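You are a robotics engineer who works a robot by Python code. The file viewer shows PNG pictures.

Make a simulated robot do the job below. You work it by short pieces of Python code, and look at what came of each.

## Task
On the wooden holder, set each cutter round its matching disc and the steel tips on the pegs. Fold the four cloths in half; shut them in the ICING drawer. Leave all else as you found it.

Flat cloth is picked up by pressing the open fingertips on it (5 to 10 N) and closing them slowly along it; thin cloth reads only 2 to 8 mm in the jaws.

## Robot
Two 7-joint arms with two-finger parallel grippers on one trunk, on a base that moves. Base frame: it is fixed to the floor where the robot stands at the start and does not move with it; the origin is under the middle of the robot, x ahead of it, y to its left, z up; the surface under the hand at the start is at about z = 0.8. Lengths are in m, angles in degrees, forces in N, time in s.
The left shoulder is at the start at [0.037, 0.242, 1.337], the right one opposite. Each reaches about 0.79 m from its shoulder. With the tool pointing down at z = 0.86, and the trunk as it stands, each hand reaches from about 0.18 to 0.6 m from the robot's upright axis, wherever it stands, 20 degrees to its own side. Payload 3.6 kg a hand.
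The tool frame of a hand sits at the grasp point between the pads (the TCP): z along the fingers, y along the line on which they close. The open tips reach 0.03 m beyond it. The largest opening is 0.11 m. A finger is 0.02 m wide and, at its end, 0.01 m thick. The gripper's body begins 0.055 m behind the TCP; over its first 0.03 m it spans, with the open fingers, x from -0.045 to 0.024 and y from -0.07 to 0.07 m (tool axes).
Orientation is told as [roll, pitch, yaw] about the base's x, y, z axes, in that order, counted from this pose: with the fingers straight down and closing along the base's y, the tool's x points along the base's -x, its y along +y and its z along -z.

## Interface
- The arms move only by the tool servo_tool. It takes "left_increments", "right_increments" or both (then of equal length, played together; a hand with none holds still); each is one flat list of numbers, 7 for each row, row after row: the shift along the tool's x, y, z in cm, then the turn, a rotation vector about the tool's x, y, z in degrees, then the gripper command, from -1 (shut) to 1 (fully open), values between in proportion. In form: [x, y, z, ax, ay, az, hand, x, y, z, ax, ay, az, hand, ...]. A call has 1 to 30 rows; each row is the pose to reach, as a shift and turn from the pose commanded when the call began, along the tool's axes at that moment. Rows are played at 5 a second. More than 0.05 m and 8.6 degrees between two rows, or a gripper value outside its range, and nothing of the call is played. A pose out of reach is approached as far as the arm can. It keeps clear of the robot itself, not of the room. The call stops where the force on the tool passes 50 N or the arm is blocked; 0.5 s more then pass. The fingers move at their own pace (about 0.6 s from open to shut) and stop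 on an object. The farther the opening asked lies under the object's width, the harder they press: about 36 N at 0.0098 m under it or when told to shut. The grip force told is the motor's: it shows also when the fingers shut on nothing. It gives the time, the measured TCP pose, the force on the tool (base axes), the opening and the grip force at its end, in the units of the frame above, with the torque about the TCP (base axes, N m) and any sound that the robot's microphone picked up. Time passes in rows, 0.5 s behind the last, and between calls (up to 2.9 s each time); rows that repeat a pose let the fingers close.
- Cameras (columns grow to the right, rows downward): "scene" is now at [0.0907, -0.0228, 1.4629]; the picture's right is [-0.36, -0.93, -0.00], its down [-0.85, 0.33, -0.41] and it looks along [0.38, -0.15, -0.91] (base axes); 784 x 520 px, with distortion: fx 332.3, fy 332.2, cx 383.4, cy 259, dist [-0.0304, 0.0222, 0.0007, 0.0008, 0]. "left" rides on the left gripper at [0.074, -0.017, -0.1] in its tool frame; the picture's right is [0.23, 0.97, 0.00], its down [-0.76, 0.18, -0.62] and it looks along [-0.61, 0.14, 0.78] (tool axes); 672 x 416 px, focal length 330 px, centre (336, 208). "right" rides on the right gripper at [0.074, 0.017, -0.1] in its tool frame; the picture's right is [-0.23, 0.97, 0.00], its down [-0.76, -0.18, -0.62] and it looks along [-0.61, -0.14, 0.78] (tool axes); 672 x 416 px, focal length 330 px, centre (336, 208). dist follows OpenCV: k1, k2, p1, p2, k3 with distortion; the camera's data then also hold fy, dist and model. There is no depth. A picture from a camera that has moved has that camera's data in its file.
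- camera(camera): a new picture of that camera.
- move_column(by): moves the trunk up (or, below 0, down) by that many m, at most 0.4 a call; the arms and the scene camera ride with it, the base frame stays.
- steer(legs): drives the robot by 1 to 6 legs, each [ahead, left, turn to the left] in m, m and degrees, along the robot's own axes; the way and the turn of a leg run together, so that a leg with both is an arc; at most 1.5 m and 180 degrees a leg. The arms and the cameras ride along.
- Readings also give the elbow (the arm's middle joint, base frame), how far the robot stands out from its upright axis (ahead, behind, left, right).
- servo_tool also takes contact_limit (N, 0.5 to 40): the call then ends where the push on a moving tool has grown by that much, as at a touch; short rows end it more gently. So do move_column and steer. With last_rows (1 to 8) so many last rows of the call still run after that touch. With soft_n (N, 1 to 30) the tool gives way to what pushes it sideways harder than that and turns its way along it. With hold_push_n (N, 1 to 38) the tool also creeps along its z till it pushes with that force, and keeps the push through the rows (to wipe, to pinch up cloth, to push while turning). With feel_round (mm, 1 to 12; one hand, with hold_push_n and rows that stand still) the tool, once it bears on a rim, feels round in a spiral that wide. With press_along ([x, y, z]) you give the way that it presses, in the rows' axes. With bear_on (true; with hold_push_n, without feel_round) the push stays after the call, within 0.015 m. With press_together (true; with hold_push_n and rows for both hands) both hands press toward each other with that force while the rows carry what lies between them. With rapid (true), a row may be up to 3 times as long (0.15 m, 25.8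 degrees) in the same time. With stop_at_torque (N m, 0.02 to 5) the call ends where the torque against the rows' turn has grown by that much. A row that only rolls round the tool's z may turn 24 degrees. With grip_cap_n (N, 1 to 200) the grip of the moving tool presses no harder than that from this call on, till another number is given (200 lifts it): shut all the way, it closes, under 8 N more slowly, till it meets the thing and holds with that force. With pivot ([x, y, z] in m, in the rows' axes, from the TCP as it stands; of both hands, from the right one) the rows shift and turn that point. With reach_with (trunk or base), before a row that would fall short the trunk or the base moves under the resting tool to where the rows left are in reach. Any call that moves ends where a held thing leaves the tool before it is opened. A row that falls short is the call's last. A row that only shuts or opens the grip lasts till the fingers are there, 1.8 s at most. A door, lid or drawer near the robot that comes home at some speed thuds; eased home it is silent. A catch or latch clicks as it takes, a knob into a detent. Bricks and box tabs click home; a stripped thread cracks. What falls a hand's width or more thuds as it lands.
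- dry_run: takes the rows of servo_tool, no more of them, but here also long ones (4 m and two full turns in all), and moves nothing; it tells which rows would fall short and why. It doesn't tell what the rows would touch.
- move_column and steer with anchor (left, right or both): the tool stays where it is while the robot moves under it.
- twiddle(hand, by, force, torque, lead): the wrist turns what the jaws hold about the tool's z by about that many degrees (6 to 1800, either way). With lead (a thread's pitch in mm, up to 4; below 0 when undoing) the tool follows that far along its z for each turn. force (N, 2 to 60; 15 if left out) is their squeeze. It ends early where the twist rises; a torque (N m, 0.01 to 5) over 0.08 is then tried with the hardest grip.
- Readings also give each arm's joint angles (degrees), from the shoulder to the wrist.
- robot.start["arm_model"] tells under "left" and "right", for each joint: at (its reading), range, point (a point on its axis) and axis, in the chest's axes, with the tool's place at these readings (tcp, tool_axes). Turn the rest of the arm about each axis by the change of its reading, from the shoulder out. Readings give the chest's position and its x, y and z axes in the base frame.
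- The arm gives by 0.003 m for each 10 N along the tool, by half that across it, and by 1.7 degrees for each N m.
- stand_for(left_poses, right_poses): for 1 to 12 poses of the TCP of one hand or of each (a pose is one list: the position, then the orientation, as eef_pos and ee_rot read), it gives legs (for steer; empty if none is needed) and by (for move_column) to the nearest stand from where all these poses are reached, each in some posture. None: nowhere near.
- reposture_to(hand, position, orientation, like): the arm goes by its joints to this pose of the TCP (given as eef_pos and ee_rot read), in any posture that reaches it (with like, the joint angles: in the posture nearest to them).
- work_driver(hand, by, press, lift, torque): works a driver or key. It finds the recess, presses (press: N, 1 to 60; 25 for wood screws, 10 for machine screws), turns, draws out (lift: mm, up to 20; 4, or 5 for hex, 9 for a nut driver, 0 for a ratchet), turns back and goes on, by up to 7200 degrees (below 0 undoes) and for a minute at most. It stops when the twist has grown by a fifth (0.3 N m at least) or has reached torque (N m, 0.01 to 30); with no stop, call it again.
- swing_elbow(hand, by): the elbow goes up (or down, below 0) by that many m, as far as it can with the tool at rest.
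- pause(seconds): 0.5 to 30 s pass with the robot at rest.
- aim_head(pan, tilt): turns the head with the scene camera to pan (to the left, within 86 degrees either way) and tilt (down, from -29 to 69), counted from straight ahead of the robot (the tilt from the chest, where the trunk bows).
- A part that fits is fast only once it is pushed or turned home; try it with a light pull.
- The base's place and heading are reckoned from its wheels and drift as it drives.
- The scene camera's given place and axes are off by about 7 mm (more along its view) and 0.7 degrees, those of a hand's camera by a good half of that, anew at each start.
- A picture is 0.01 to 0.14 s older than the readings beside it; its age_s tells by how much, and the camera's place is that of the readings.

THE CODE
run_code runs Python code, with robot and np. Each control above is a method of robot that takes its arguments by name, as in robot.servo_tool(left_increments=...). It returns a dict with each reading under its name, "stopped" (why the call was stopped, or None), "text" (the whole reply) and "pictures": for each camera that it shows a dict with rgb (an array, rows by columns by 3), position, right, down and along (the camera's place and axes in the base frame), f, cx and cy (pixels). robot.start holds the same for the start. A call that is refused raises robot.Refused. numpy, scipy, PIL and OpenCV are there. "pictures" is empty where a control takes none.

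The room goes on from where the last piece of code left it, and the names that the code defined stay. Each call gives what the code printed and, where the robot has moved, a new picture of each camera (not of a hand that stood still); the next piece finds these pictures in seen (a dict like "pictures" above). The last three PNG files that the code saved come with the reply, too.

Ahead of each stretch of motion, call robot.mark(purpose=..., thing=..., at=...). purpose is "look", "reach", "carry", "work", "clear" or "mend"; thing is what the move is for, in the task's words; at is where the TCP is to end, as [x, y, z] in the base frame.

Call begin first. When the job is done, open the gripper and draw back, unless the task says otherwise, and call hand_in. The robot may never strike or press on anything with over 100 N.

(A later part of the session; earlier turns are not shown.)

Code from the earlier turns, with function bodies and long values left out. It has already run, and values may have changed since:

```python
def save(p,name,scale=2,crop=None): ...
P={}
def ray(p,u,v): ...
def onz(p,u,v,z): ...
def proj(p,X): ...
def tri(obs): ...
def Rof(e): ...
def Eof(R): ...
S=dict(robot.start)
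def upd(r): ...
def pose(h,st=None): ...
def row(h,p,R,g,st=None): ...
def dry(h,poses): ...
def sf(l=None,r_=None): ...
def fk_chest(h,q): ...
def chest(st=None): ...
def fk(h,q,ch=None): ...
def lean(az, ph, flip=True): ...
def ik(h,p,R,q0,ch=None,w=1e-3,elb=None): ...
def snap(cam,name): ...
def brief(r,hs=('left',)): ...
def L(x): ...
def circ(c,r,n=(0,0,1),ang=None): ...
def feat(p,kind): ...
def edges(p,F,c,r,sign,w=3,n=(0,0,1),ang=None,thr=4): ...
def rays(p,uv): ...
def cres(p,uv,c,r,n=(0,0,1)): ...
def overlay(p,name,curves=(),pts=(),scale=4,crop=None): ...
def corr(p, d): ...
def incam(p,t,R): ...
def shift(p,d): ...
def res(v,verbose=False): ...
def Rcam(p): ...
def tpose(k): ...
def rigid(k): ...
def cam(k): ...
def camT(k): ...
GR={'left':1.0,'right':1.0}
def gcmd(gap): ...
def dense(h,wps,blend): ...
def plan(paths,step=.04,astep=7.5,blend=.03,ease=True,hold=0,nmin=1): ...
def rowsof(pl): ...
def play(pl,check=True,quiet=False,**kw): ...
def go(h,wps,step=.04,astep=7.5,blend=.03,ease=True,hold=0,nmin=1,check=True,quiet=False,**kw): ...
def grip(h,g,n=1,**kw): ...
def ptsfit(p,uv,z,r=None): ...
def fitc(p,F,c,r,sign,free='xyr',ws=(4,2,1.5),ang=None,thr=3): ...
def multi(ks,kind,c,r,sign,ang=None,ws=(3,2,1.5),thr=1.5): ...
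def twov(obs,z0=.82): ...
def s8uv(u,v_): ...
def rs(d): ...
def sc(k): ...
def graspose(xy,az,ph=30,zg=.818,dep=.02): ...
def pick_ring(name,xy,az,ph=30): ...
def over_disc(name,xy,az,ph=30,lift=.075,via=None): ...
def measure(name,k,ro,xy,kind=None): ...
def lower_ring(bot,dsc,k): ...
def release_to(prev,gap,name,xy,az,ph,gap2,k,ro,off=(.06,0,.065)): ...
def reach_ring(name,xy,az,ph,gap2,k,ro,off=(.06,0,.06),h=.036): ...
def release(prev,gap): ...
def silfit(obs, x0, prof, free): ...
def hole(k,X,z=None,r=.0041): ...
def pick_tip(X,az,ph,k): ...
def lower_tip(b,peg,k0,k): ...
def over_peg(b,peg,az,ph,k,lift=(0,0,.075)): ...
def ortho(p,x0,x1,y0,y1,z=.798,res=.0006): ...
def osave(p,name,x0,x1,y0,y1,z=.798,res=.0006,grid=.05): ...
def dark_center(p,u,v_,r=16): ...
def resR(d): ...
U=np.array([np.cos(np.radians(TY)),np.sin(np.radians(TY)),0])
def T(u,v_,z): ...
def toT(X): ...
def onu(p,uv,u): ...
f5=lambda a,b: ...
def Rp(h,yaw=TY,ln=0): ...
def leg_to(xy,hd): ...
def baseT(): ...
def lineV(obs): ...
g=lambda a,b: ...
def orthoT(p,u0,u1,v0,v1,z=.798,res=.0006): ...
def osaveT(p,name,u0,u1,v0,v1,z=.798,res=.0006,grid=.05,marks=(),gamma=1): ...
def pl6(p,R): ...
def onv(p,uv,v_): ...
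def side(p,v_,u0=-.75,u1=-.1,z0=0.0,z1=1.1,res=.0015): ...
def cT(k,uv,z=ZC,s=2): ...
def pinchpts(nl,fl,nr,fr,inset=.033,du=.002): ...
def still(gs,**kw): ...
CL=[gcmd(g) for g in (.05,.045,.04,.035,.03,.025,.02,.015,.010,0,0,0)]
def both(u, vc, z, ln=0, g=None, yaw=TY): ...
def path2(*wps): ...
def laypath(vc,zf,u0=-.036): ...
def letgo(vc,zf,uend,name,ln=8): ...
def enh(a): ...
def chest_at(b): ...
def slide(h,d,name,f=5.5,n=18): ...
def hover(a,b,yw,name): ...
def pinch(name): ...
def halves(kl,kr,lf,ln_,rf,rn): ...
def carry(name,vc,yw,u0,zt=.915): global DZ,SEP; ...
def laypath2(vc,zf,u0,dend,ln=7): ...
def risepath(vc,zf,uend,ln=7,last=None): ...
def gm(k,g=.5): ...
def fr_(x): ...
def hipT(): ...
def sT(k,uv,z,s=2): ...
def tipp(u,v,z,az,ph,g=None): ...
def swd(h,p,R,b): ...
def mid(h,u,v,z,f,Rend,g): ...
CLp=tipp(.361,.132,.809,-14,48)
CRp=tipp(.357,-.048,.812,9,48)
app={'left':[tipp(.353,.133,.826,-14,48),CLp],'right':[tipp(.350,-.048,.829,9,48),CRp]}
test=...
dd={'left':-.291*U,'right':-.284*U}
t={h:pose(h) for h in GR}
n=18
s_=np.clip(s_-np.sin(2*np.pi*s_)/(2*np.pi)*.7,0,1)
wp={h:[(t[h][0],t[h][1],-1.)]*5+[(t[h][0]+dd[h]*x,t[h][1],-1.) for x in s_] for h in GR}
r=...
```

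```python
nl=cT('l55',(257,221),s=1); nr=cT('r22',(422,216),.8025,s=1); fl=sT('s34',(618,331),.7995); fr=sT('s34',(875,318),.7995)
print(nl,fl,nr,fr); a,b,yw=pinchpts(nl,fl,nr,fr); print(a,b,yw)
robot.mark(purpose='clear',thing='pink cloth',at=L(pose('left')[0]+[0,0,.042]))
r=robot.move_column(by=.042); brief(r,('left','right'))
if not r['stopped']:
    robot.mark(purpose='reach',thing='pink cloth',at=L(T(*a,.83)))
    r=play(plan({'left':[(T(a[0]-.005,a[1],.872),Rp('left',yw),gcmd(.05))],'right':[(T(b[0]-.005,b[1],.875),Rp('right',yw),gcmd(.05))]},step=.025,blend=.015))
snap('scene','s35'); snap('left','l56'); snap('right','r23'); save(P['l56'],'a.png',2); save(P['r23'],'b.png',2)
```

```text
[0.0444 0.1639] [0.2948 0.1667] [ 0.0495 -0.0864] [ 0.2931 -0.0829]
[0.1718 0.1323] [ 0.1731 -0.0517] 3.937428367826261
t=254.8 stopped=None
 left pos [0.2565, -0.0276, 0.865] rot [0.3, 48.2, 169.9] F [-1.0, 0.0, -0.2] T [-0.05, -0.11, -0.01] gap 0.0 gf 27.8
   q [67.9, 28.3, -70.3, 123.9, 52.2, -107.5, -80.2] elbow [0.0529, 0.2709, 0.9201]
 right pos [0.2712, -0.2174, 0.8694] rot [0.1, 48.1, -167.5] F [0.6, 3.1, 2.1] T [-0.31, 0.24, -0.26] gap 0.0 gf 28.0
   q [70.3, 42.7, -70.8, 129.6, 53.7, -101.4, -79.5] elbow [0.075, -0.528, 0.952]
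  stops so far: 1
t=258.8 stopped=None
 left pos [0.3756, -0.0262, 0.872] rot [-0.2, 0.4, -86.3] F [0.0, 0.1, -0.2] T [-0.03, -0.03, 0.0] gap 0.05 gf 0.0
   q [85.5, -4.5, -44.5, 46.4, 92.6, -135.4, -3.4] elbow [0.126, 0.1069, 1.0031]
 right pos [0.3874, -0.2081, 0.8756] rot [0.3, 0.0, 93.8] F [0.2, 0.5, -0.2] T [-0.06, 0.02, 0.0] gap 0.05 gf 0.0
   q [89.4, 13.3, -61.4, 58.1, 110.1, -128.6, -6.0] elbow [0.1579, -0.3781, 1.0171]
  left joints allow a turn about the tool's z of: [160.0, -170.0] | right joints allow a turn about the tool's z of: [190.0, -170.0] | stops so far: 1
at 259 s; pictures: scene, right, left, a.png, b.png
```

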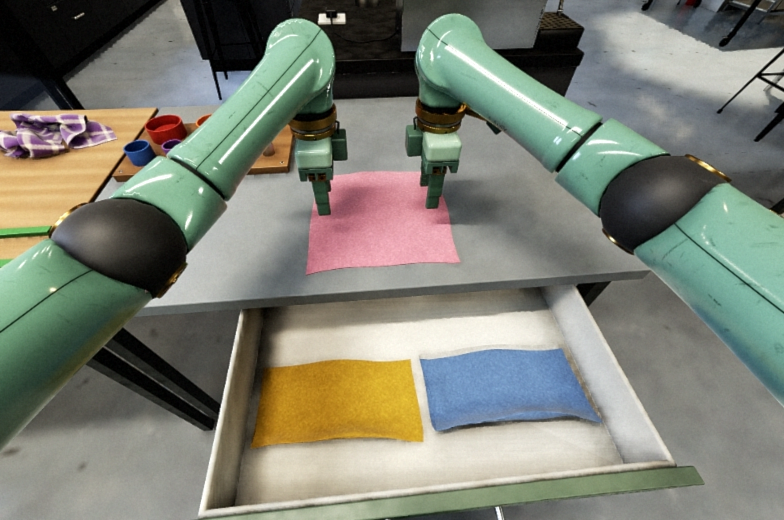

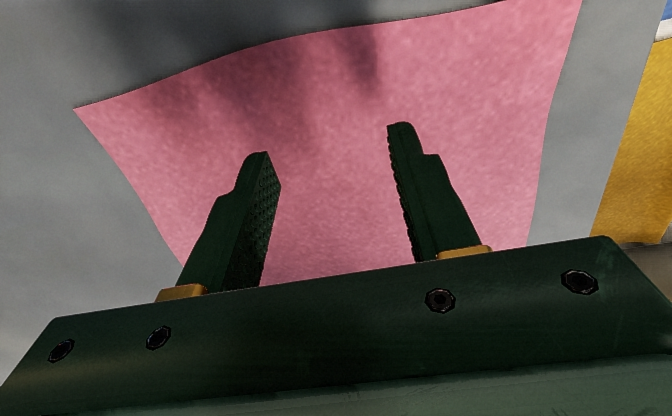

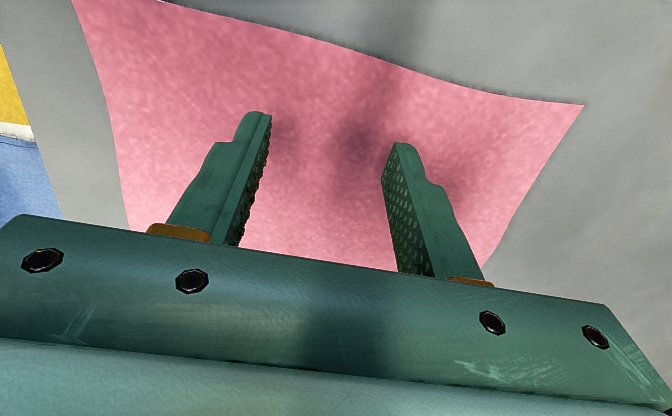

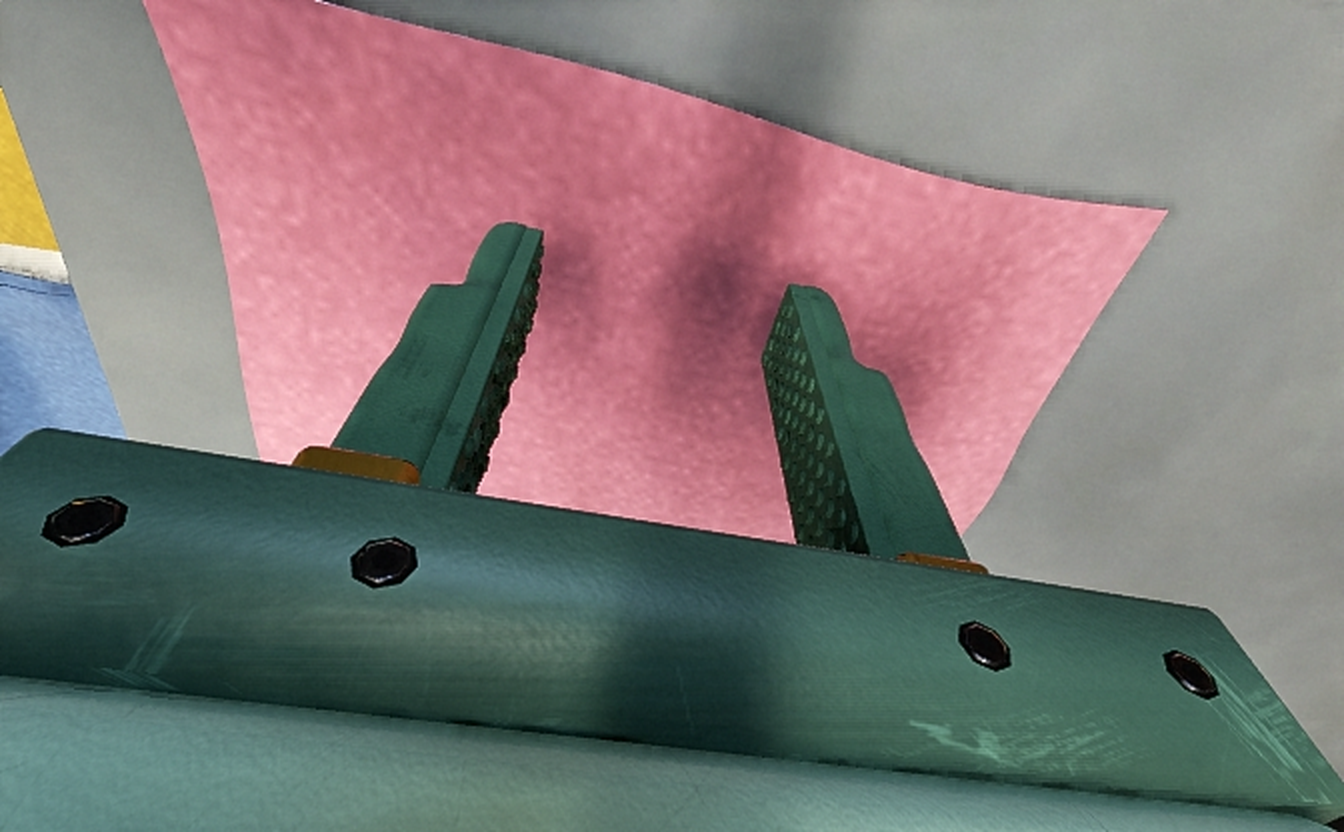

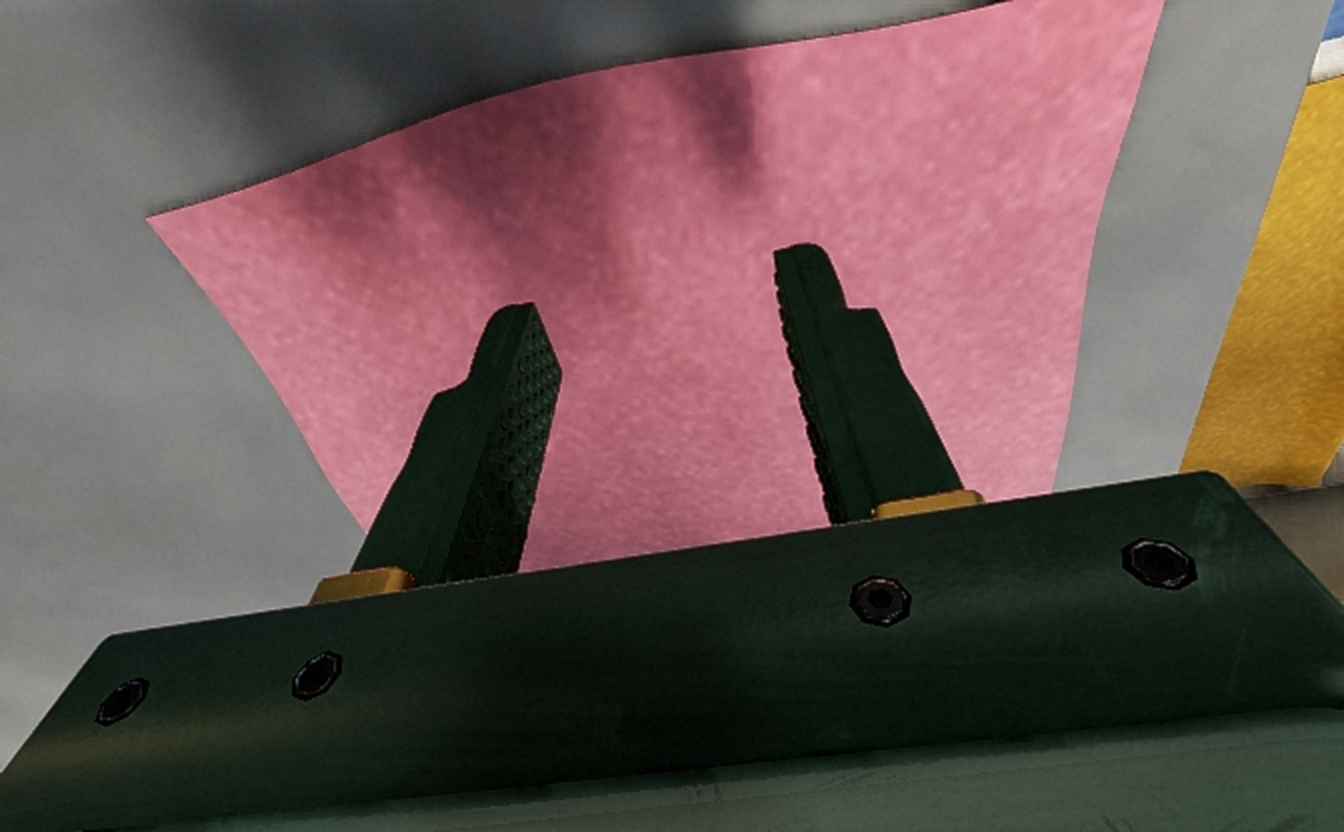

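```python
nl2=cT('l56',(122,-56)); fl2=cT('l56',(1168,210)); nr2=cT('r23',(1175,-42),.8025); fr2=cT('r23',(146,218),.8025)
print(nl2,fl2,nr2,fr2, cT('l56',(144,0)),cT('r23',(1163,0),.8025))
print(pinchpts(nl2,fl2,nr2,fr2,du=.0005))
print('side mids',cT('l56',(620,73)),cT('l56',(720,103)),cT('r23',(640,62),.8025),cT('r23',(560,78),.8025))
```

```text
[0.0448 0.1646] [0.2938 0.1653] [ 0.0485 -0.0861] [ 0.2977 -0.0852] [0.0468 0.1549] [ 0.0492 -0.0786]
(array([0.1703, 0.1319]), array([ 0.1731, -0.0527]), np.float64(4.422109134948384))
side mids [0.1499 0.1644] [0.174  0.1635] [ 0.163 -0.092] [ 0.1818 -0.0929]
at 259 s; pictures: none, as the robot has not moved
```

```python
a=np.array([.171,.1305]); b=np.array([.1738,-.0555]); yw=4.4
robot.mark(purpose='reach',thing='pink cloth',at=L(T(*a,.83)))
r=play(plan({'left':[(T(*a,.848),Rp('left',yw),gcmd(.05)),(T(*a,.8345),Rp('left',yw))],'right':[(T(*b,.851),Rp('right',yw),gcmd(.05)),(T(*b,.8375),Rp('right',yw))]},step=.02,blend=.01))
ok=pinch('pink cloth'); print(ok)
snap('left','l57'); snap('right','r24')
```

```text
t=260.1 stopped=None
 left pos [0.3791, -0.0266, 0.8339] rot [0.2, -0.1, -85.3] F [-0.3, 0.1, 0.3] T [-0.02, -0.05, 0.0] gap 0.05 gf 0.1
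   q [83.0, -4.9, -45.7, 43.3, 85.6, -126.1, -10.0] elbow [0.122, 0.1041, 0.9898]
 right pos [0.3944, -0.2131, 0.8366] rot [-0.1, 0.0, 94.3] F [0.5, 0.6, -0.1] T [-0.07, 0.05, 0.0] gap 0.05 gf 0.0
   q [85.8, 12.4, -60.7, 54.8, 102.4, -122.1, -13.4] elbow [0.154, -0.3731, 0.998]
  left joints allow a turn about the tool's z of: [160.0, -180.0] | right joints allow a turn about the tool's z of: [190.0, -160.0] | stops so far: 1
t=261.4 stopped=None
 left pos [0.3792, -0.0268, 0.8302] rot [0.3, 0.0, -85.4] F [3.2, 0.6, 7.4] T [0.03, 0.04, -0.03] gap 0.0498 gf 0.0
   q [82.9, -5.1, -45.9, 42.6, 84.7, -124.9, -11.1] elbow [0.1207, 0.103, 0.9891]
 right pos [0.3941, -0.2129, 0.8323] rot [-0.1, 0.1, 94.4] F [-0.5, -0.5, 7.8] T [-0.12, 0.16, -0.01] gap 0.05 gf 0.6
   q [85.5, 12.0, -60.7, 54.1, 101.6, -121.4, -14.2] elbow [0.153, -0.372, 0.9959]
  left joints allow a turn about the tool's z of: [160.0, -180.0] | right joints allow a turn about the tool's z of: [190.0, -150.0] | stops so far: 1
left dF [ 0.2177  3.566  -7.0814] tip torque 0.193 share 0.91
right dF [ 1.0338  1.0677 -7.9001] tip torque -0.081 share -0.34
False
at 261 s; pictures: scene, right, left
```

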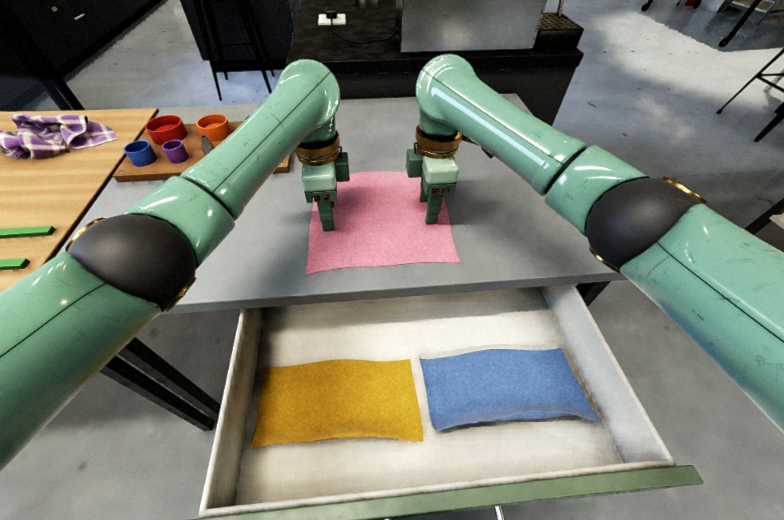

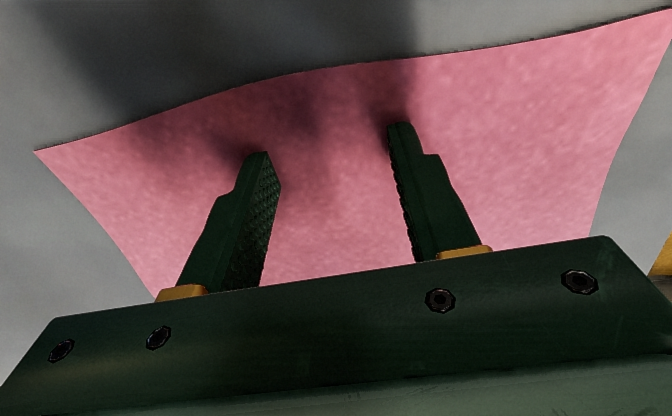

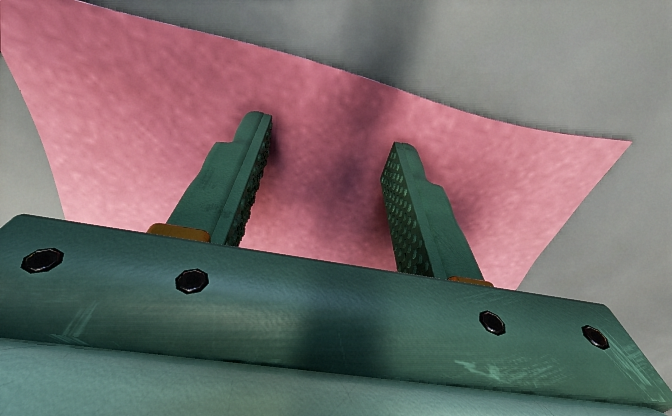

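```python
T0={'left':np.array([-0.02,-0.05,0.]),'right':np.array([-0.07,0.05,0.])}; F0={'left':np.array([-.3,.1,.3]),'right':np.array([.5,.6,-.1])}
g=gcmd(.05)
lr=[float(x) for k in (.2,.35,.35) for x in [0,0,0,k,0,0,g]]; rr=[float(x) for k in range(3) for x in [0,0,0,0,0,0,g]]
r=robot.servo_tool(left_increments=lr,right_increments=rr,hold_push_n=7); brief(r,('left','right')); ok=True
for h in GR:
    R=pose(h)[1]; dT=R.T@(np.array(S[h+'_torque'])-T0[h]); dF=R.T@(np.array(S[h+'_force'])-F0[h])
    tx=dT[0]+.03*dF[1]; print(h,'dF',dF,'tip torque',round(tx,3),'share',round(tx/(.03*abs(dF[2])),2)); ok&=abs(tx)<.7*.03*abs(dF[2]) and abs(dF[2])>4
if ok: still(CL,hold_push_n=7,grip_cap_n=200)
print(ok); snap('left','l58'); snap('right','r25')
```

```text
t=262.2 stopped=None
 left pos [0.3793, -0.0268, 0.8302] rot [0.1, 0.1, -85.4] F [2.1, 0.3, 6.8] T [0.03, -0.06, 0.0] gap 0.0498 gf 0.1
   q [83.1, -5.3, -45.9, 41.8, 84.7, -124.9, -11.4] elbow [0.1221, 0.101, 0.99]
 right pos [0.3941, -0.2129, 0.8323] rot [-0.1, 0.1, 94.4] F [-0.3, -0.3, 7.2] T [-0.12, 0.15, -0.01] gap 0.05 gf 0.0
   q [85.5, 12.0, -60.7, 54.1, 101.6, -121.4, -14.2] elbow [0.153, -0.372, 0.9959]
  left joints allow a turn about the tool's z of: [160.0, -180.0] | right joints allow a turn about the tool's z of: [190.0, -150.0] | stops so far: 1
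left dF [ 0.0182  2.4197 -6.4958] tip torque 0.059 share 0.3
right dF [ 0.8487  0.8539 -7.3   ] tip torque -0.078 share -0.36
t=271.3 stopped=None
 left pos [0.379, -0.0272, 0.8302] rot [0.0, 0.0, -85.5] F [-1.3, 1.1, 5.2] T [0.01, 0.0, 0.01] gap 0.0023 gf 29.7
   q [83.1, -5.5, -45.7, 41.6, 84.5, -124.8, -11.6] elbow [0.1209, 0.1011, 0.99]
 right pos [0.3937, -0.2127, 0.8323] rot [-0.3, -0.1, 94.9] F [-0.7, 0.0, 8.8] T [-0.19, 0.09, 0.0] gap 0.003 gf 4.2
   q [85.3, 12.2, -60.5, 54.5, 101.5, -121.2, -14.7] elbow [0.153, -0.372, 0.9949]
  left joints allow a turn about the tool's z of: [160.0, -180.0] | right joints allow a turn about the tool's z of: [190.0, -150.0] | stops so far: 1
True
at 271 s; pictures: scene, right, left
```

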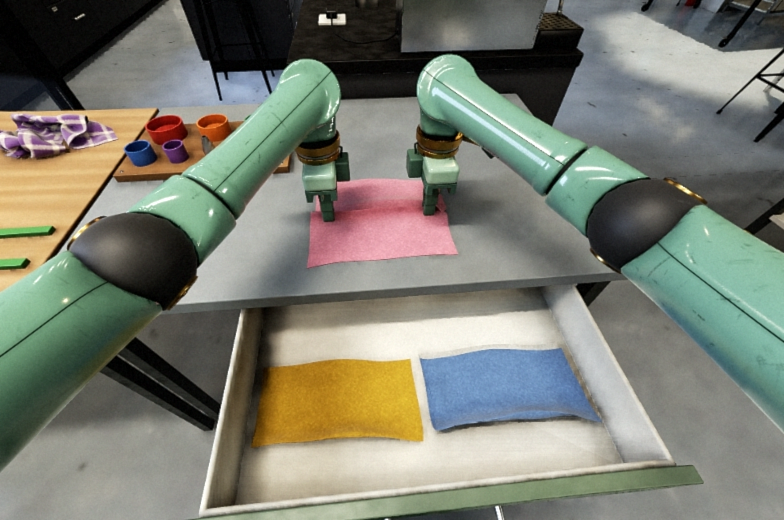

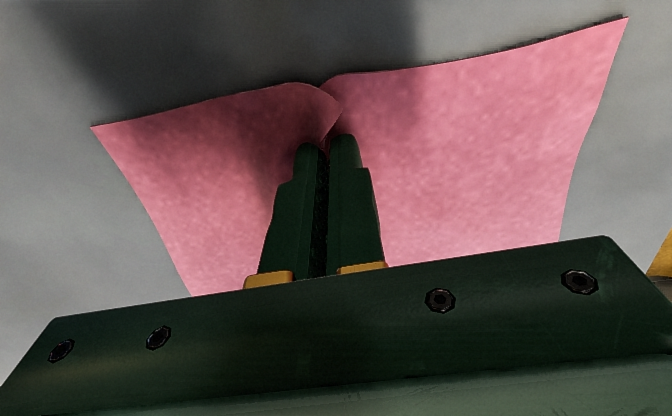

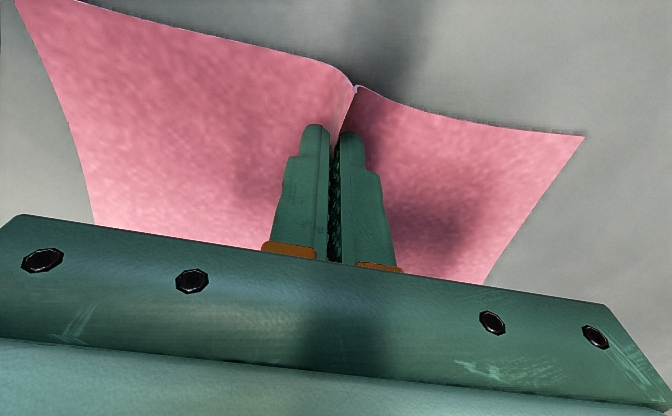

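```python
halves('l58','r25',(585,137),(9,-13),(90,127),(629,16))
save(P['r25'],'a.png',5,(230,50,420,190)); save(P['l58'],'b.png',5,(250,40,440,180)); snap('scene','s36'); save(P['s36'],'c.png',6,(290,160,480,280))
```

```text
left far/near 0.10192458213956401 -0.11165636839548629 right far/near 0.09161423576839821 -0.10781724065461322
at 271 s; pictures: a.png, b.png, c.png
```

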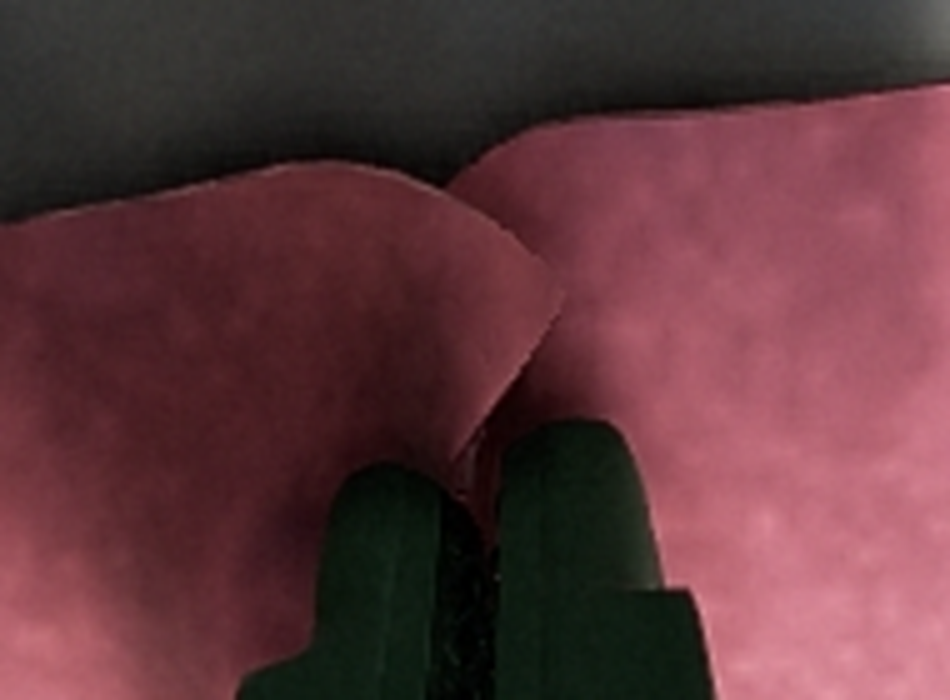

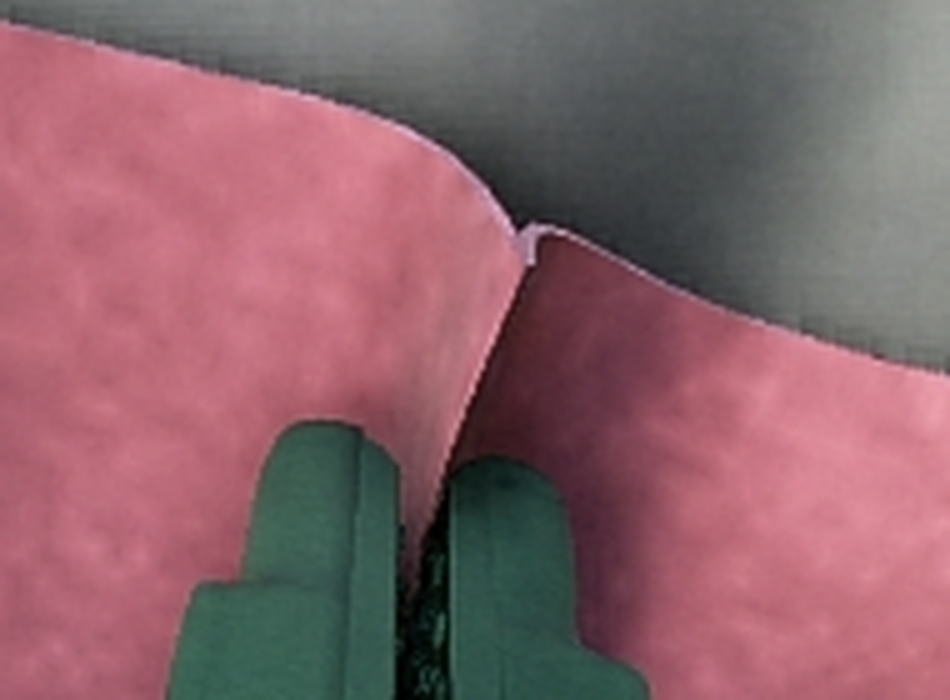

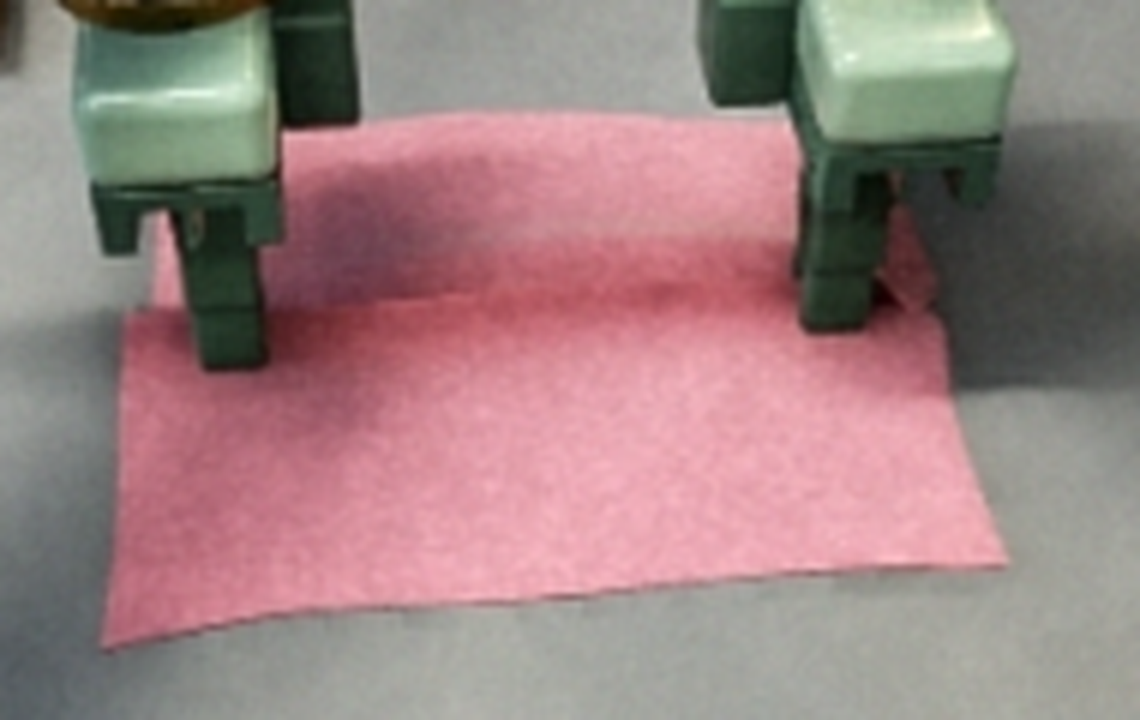

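```python
print('yellow',[sT('s32',uv,.677) for uv in [(527,737),(821,719),(846,882),(503,896),(690,719),(700,876)]])
vc=.131
r=carry('pink cloth',vc,yw,-.05)
snap('scene','s37'); snap('left','l59'); snap('right','r26'); save(P['s37'],'c.png',4,(160,220,480,400)); save(P['r26'],'a.png',4,(250,0,420,190)); save(P['l59'],'b.png',4,(250,0,440,180))
```

```text
yellow [array([-0.0548,  0.255 ]), array([-0.0612,  0.0076]), array([-0.1863,  0.0071]), array([-0.1731,  0.2567]), array([-0.0511,  0.1185]), array([-0.1726,  0.1136])]
0.18488154126618792 0.0020999999999999908
t=275.3 stopped=None
 left pos [0.1534, 0.0527, 0.9414] rot [-0.2, -0.3, -86.3] F [-0.1, 0.0, 0.0] T [-0.05, -0.04, 0.0] gap 0.0023 gf 30.4
   q [96.3, 38.4, -71.0, 122.1, 140.8, -132.5, 41.8] elbow [0.073, 0.3211, 1.0559]
 right pos [0.1654, -0.1311, 0.943] rot [-0.1, 0.3, 93.3] F [0.3, 1.1, -0.2] T [-0.09, 0.05, 0.01] gap 0.0023 gf 36.0
   q [102.7, 20.7, -78.8, 112.1, 136.7, -125.6, 45.9] elbow [0.16, -0.415, 1.0798]
  left joints allow a turn about the tool's z of: [230.0, -190.0] | right joints allow a turn about the tool's z of: [190.0, -240.0] | stops so far: 1
at 275 s; pictures: scene, right, left, c.png, a.png, b.png
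```

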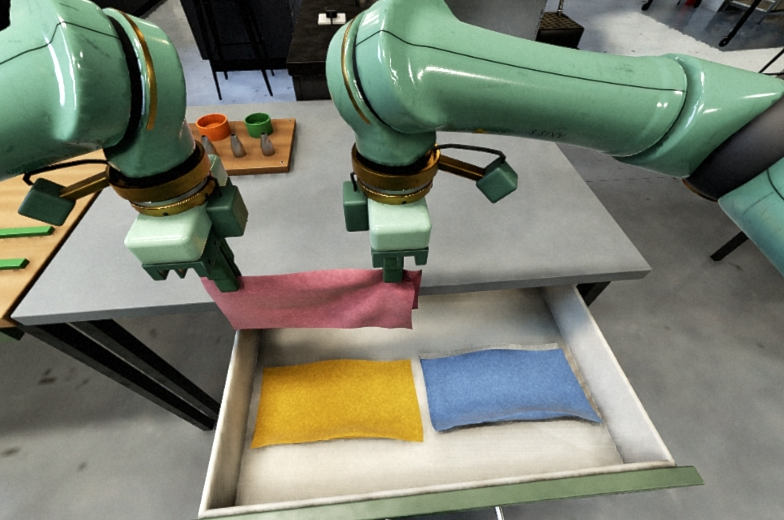

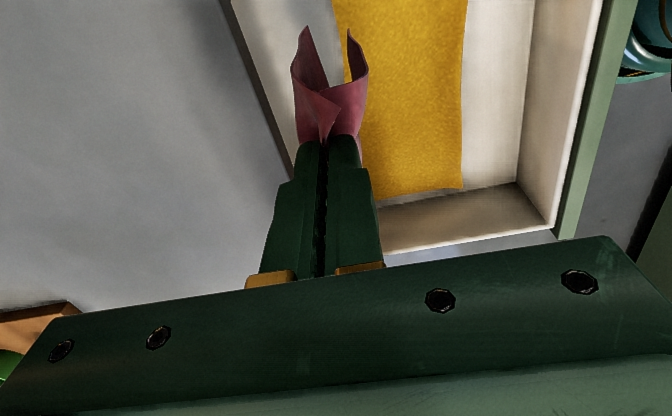

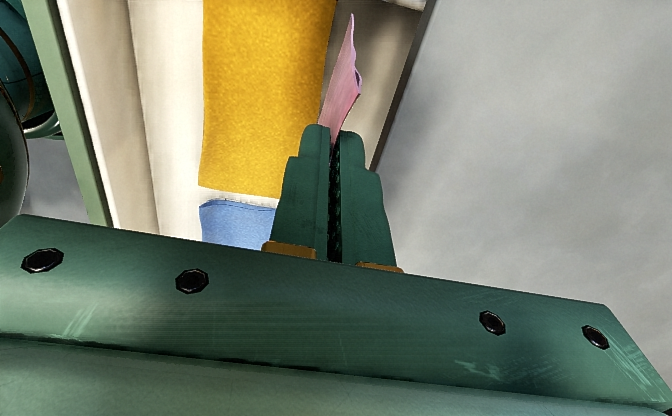

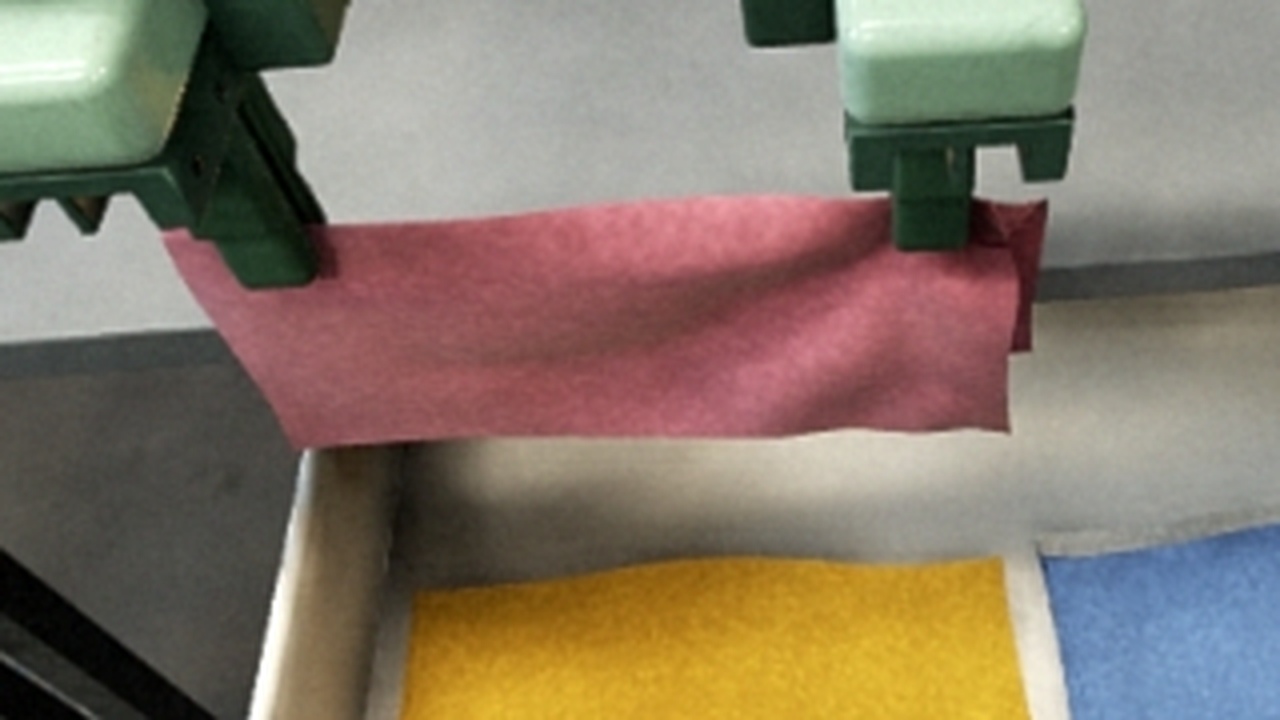

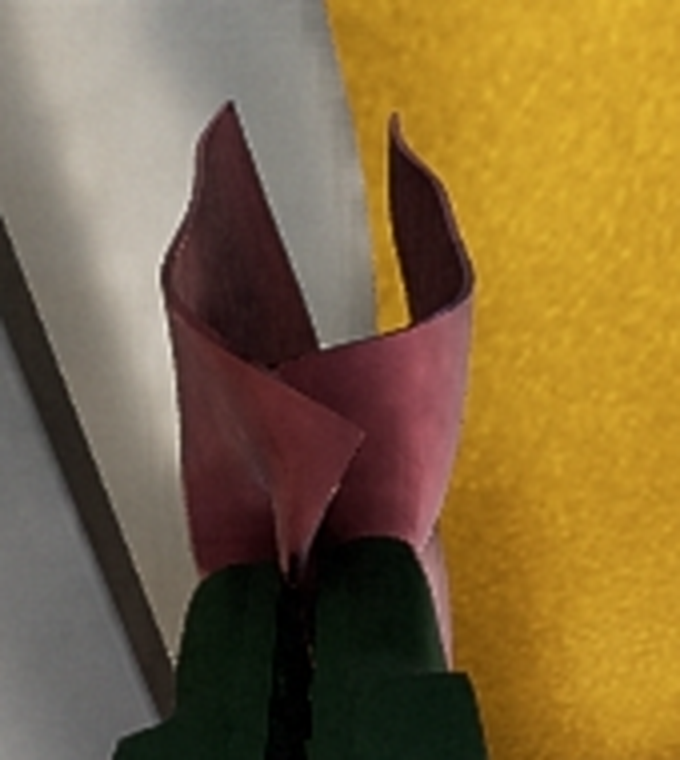

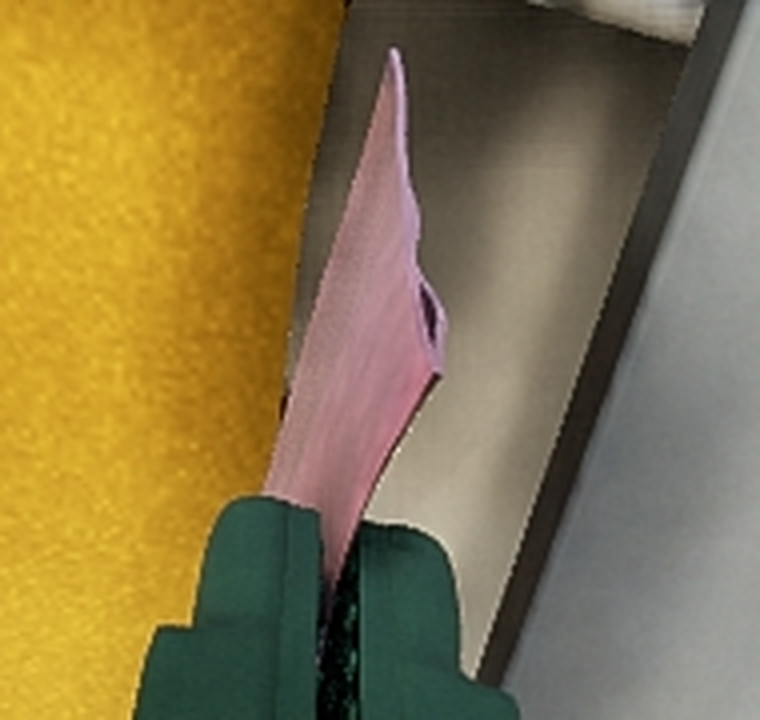

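```python
c=sc('s37'); cr=cam('r26'); cl=cam('l59')
def tri2(A,uvA,B,uvB):
    o1,d1=ray(A,*uvA); o2,d2=ray(B,*uvB); M=np.array([d1,-d2]).T; s=np.linalg.lstsq(M,o2-o1,rcond=None)[0]
    p1,p2=o1+s[0]*d1,o2+s[1]*d2; return toT((p1+p2)/2),round(float(np.linalg.norm(p1-p2)),4)
print('near R',tri2(c,(412.5,328),cr,(348.75,28.25)))
print('far R',tri2(c,(417.75,307.75),cr,(307.5,25)))
print('left',tri2(c,(234.5,332),cl,(348.5,12)))
print('near R shoulder',tri2(c,(413.5,283),cr,(368,72)),'far R shoulder',tri2(c,(421.5,270.5),cr,(291,68)))
print(toT(pose('right')[0]))
```

```text
near R (array([-0.066 ,  0.0128,  0.7993]), 0.0012)
far R (array([-0.0423,  0.0029,  0.8131]), 0.0009)
left (array([-0.0489,  0.2613,  0.7991]), 0.0013)
near R shoulder (array([-0.0681,  0.015 ,  0.9068]), 0.0112) far R shoulder (array([-0.0407,  0.0047,  0.8974]), 0.0014)
[-0.049  0.04   0.943]
at 275 s; pictures: none, as the robot has not moved
```

```python
vc=.129; u0=-.048; zf=.679
lp=path2(both(u0,vc,zf+.122),both(u0-.022,vc,zf+.103),both(u0-.054,vc,zf+.078,2),both(u0-.093,vc,zf+.043,4),both(u0-.120,vc,zf+.012,7))
rp=risepath(vc,zf,-.168,ln=7)
pl=plan(lp,step=.016,blend=.012)
test={h:pl[h]+[(p,R,-1.) for p,R,*_ in rp[h]] for h in pl}
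print(len(test['left']),robot.dry_run(**rowsof(test))['text'])
robot.mark(purpose='carry',thing='pink cloth',at=L(T(-.168,vc+.092,.721)))
r=play(pl)
snap('scene','s38'); snap('left','l60'); snap('right','r27'); save(P['r27'],'a.png',2); save(P['s38'],'b.png',2)
```

```text
23 every row is in reach
t=281.0 stopped=None
 left pos [0.0319, 0.0428, 0.7208] rot [6.7, 0.0, -86.5] F [-0.2, -0.5, -0.1] T [-0.06, -0.01, -0.01] gap 0.0023 gf 29.7
   q [48.2, 41.0, -77.5, 138.1, 79.6, -125.5, 40.3] elbow [-0.0409, 0.3251, 0.8759]
 right pos [0.0421, -0.1419, 0.7228] rot [-6.9, -0.2, 93.5] F [0.5, 1.6, 0.2] T [-0.08, 0.1, 0.0] gap 0.0023 gf 36.4
   q [65.8, 21.7, -94.8, 128.2, 85.4, -122.5, 56.8] elbow [0.0911, -0.4239, 0.894]
  left joints allow a turn about the tool's z of: [220.0, -180.0] | right joints allow a turn about the tool's z of: [110.0, -230.0] | stops so far: 1
at 281 s; pictures: scene, right, left, a.png, b.png
```

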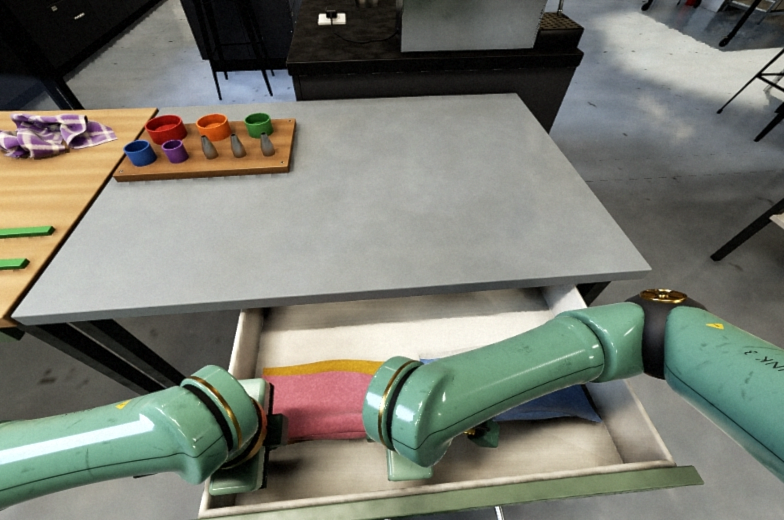

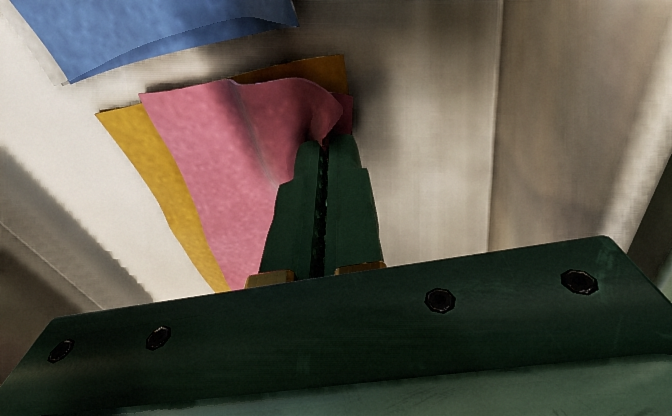

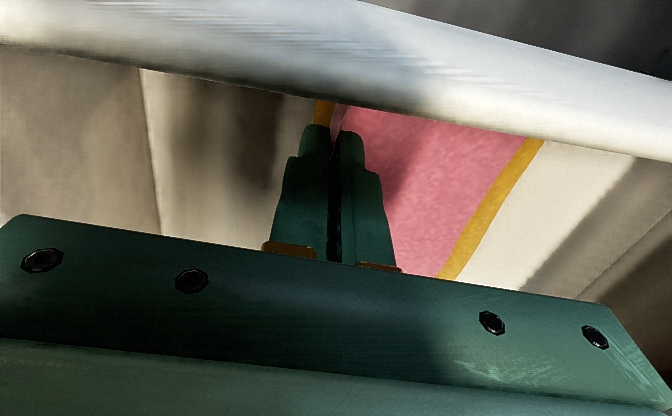

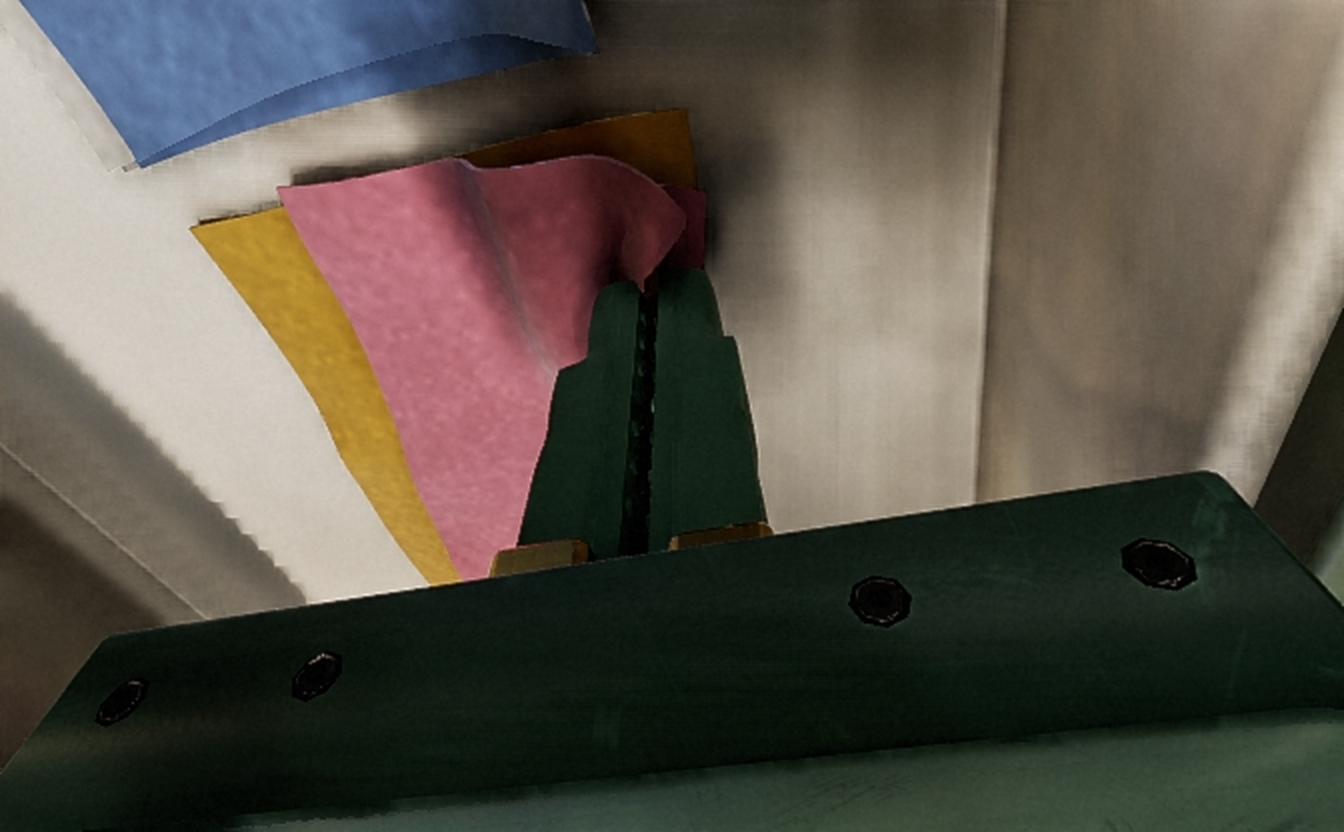

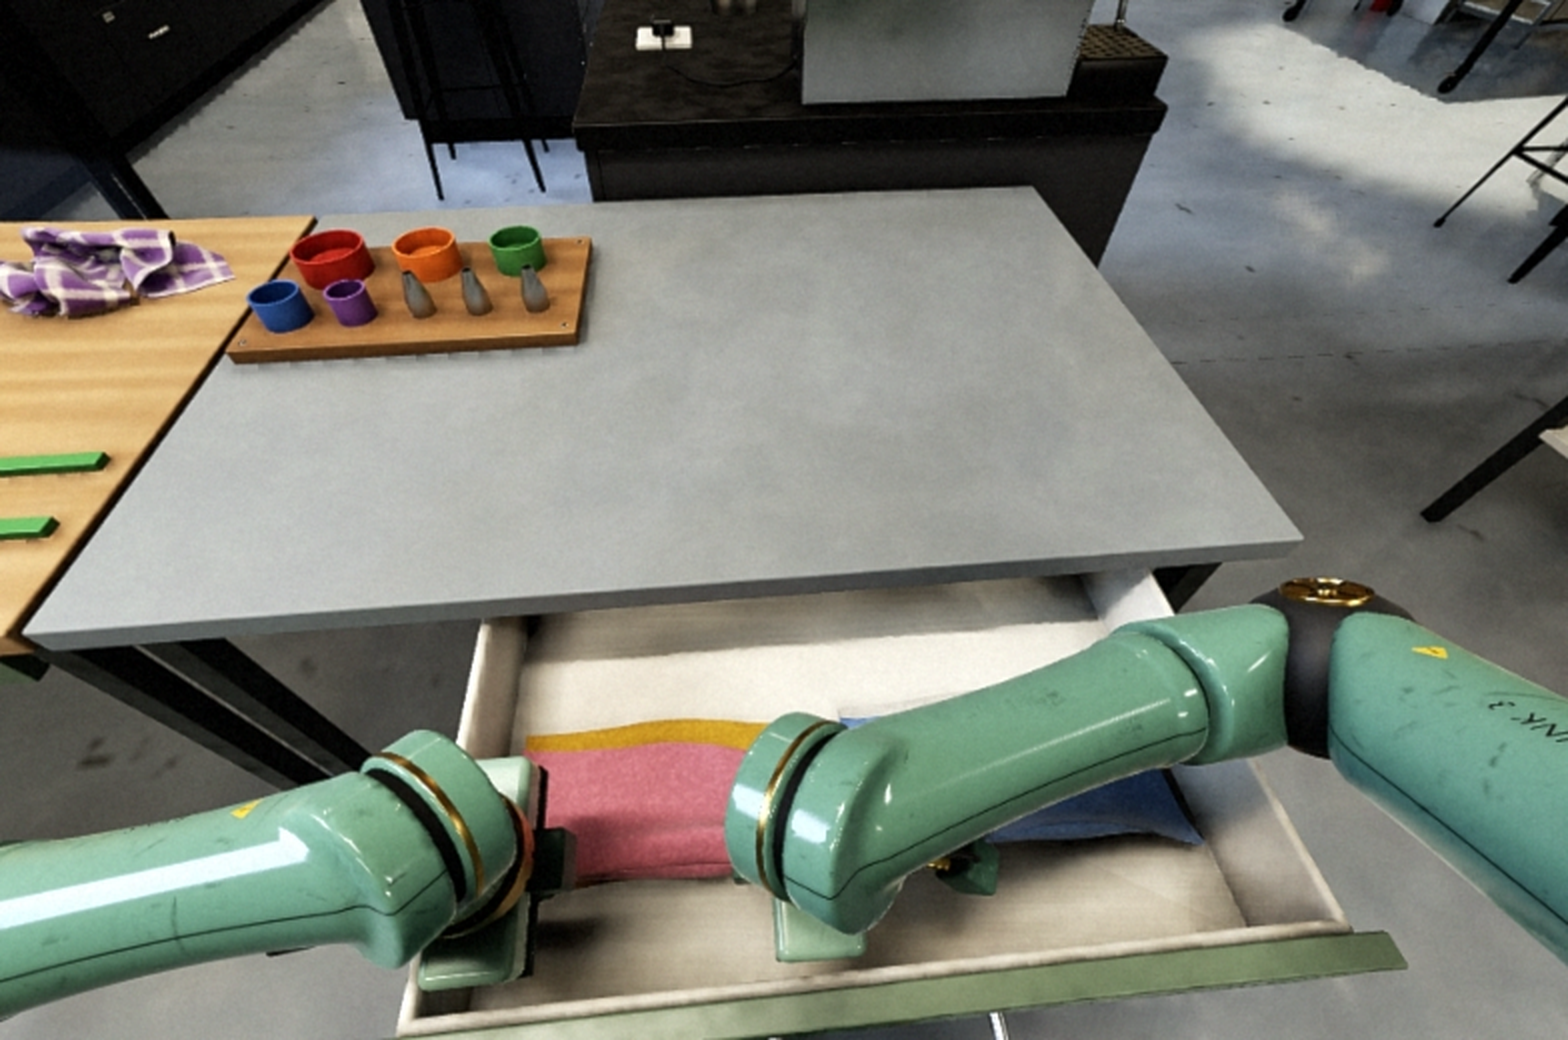

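```python
robot.mark(purpose='work',thing='pink cloth',at=L(T(-.182,vc+.092,.72)))
r=play(plan(path2(both(-.180,vc,zf+.011,4)),step=.005,blend=.005))
snap('scene','s39'); snap('left','l61'); snap('right','r28'); save(P['r28'],'a.png',2)
```

```text
t=282.3 stopped=None
 left pos [0.0209, 0.0418, 0.7196] rot [4.2, 0.1, -86.5] F [0.1, -0.8, 0.0] T [-0.04, -0.01, -0.01] gap 0.0023 gf 29.6
   q [48.2, 40.9, -78.1, 138.4, 82.1, -126.0, 41.5] elbow [-0.041, 0.324, 0.8758]
 right pos [0.0326, -0.1427, 0.7226] rot [-4.0, 0.3, 93.5] F [0.3, 1.7, 0.1] T [-0.07, 0.05, 0.01] gap 0.0023 gf 36.0
   q [66.0, 21.5, -94.9, 128.2, 88.4, -122.2, 57.2] elbow [0.092, -0.4219, 0.895]
  left joints allow a turn about the tool's z of: [220.0, -130.0] | right joints allow a turn about the tool's z of: [110.0, -230.0] | stops so far: 1
at 282 s; pictures: scene, right, left, a.png
```

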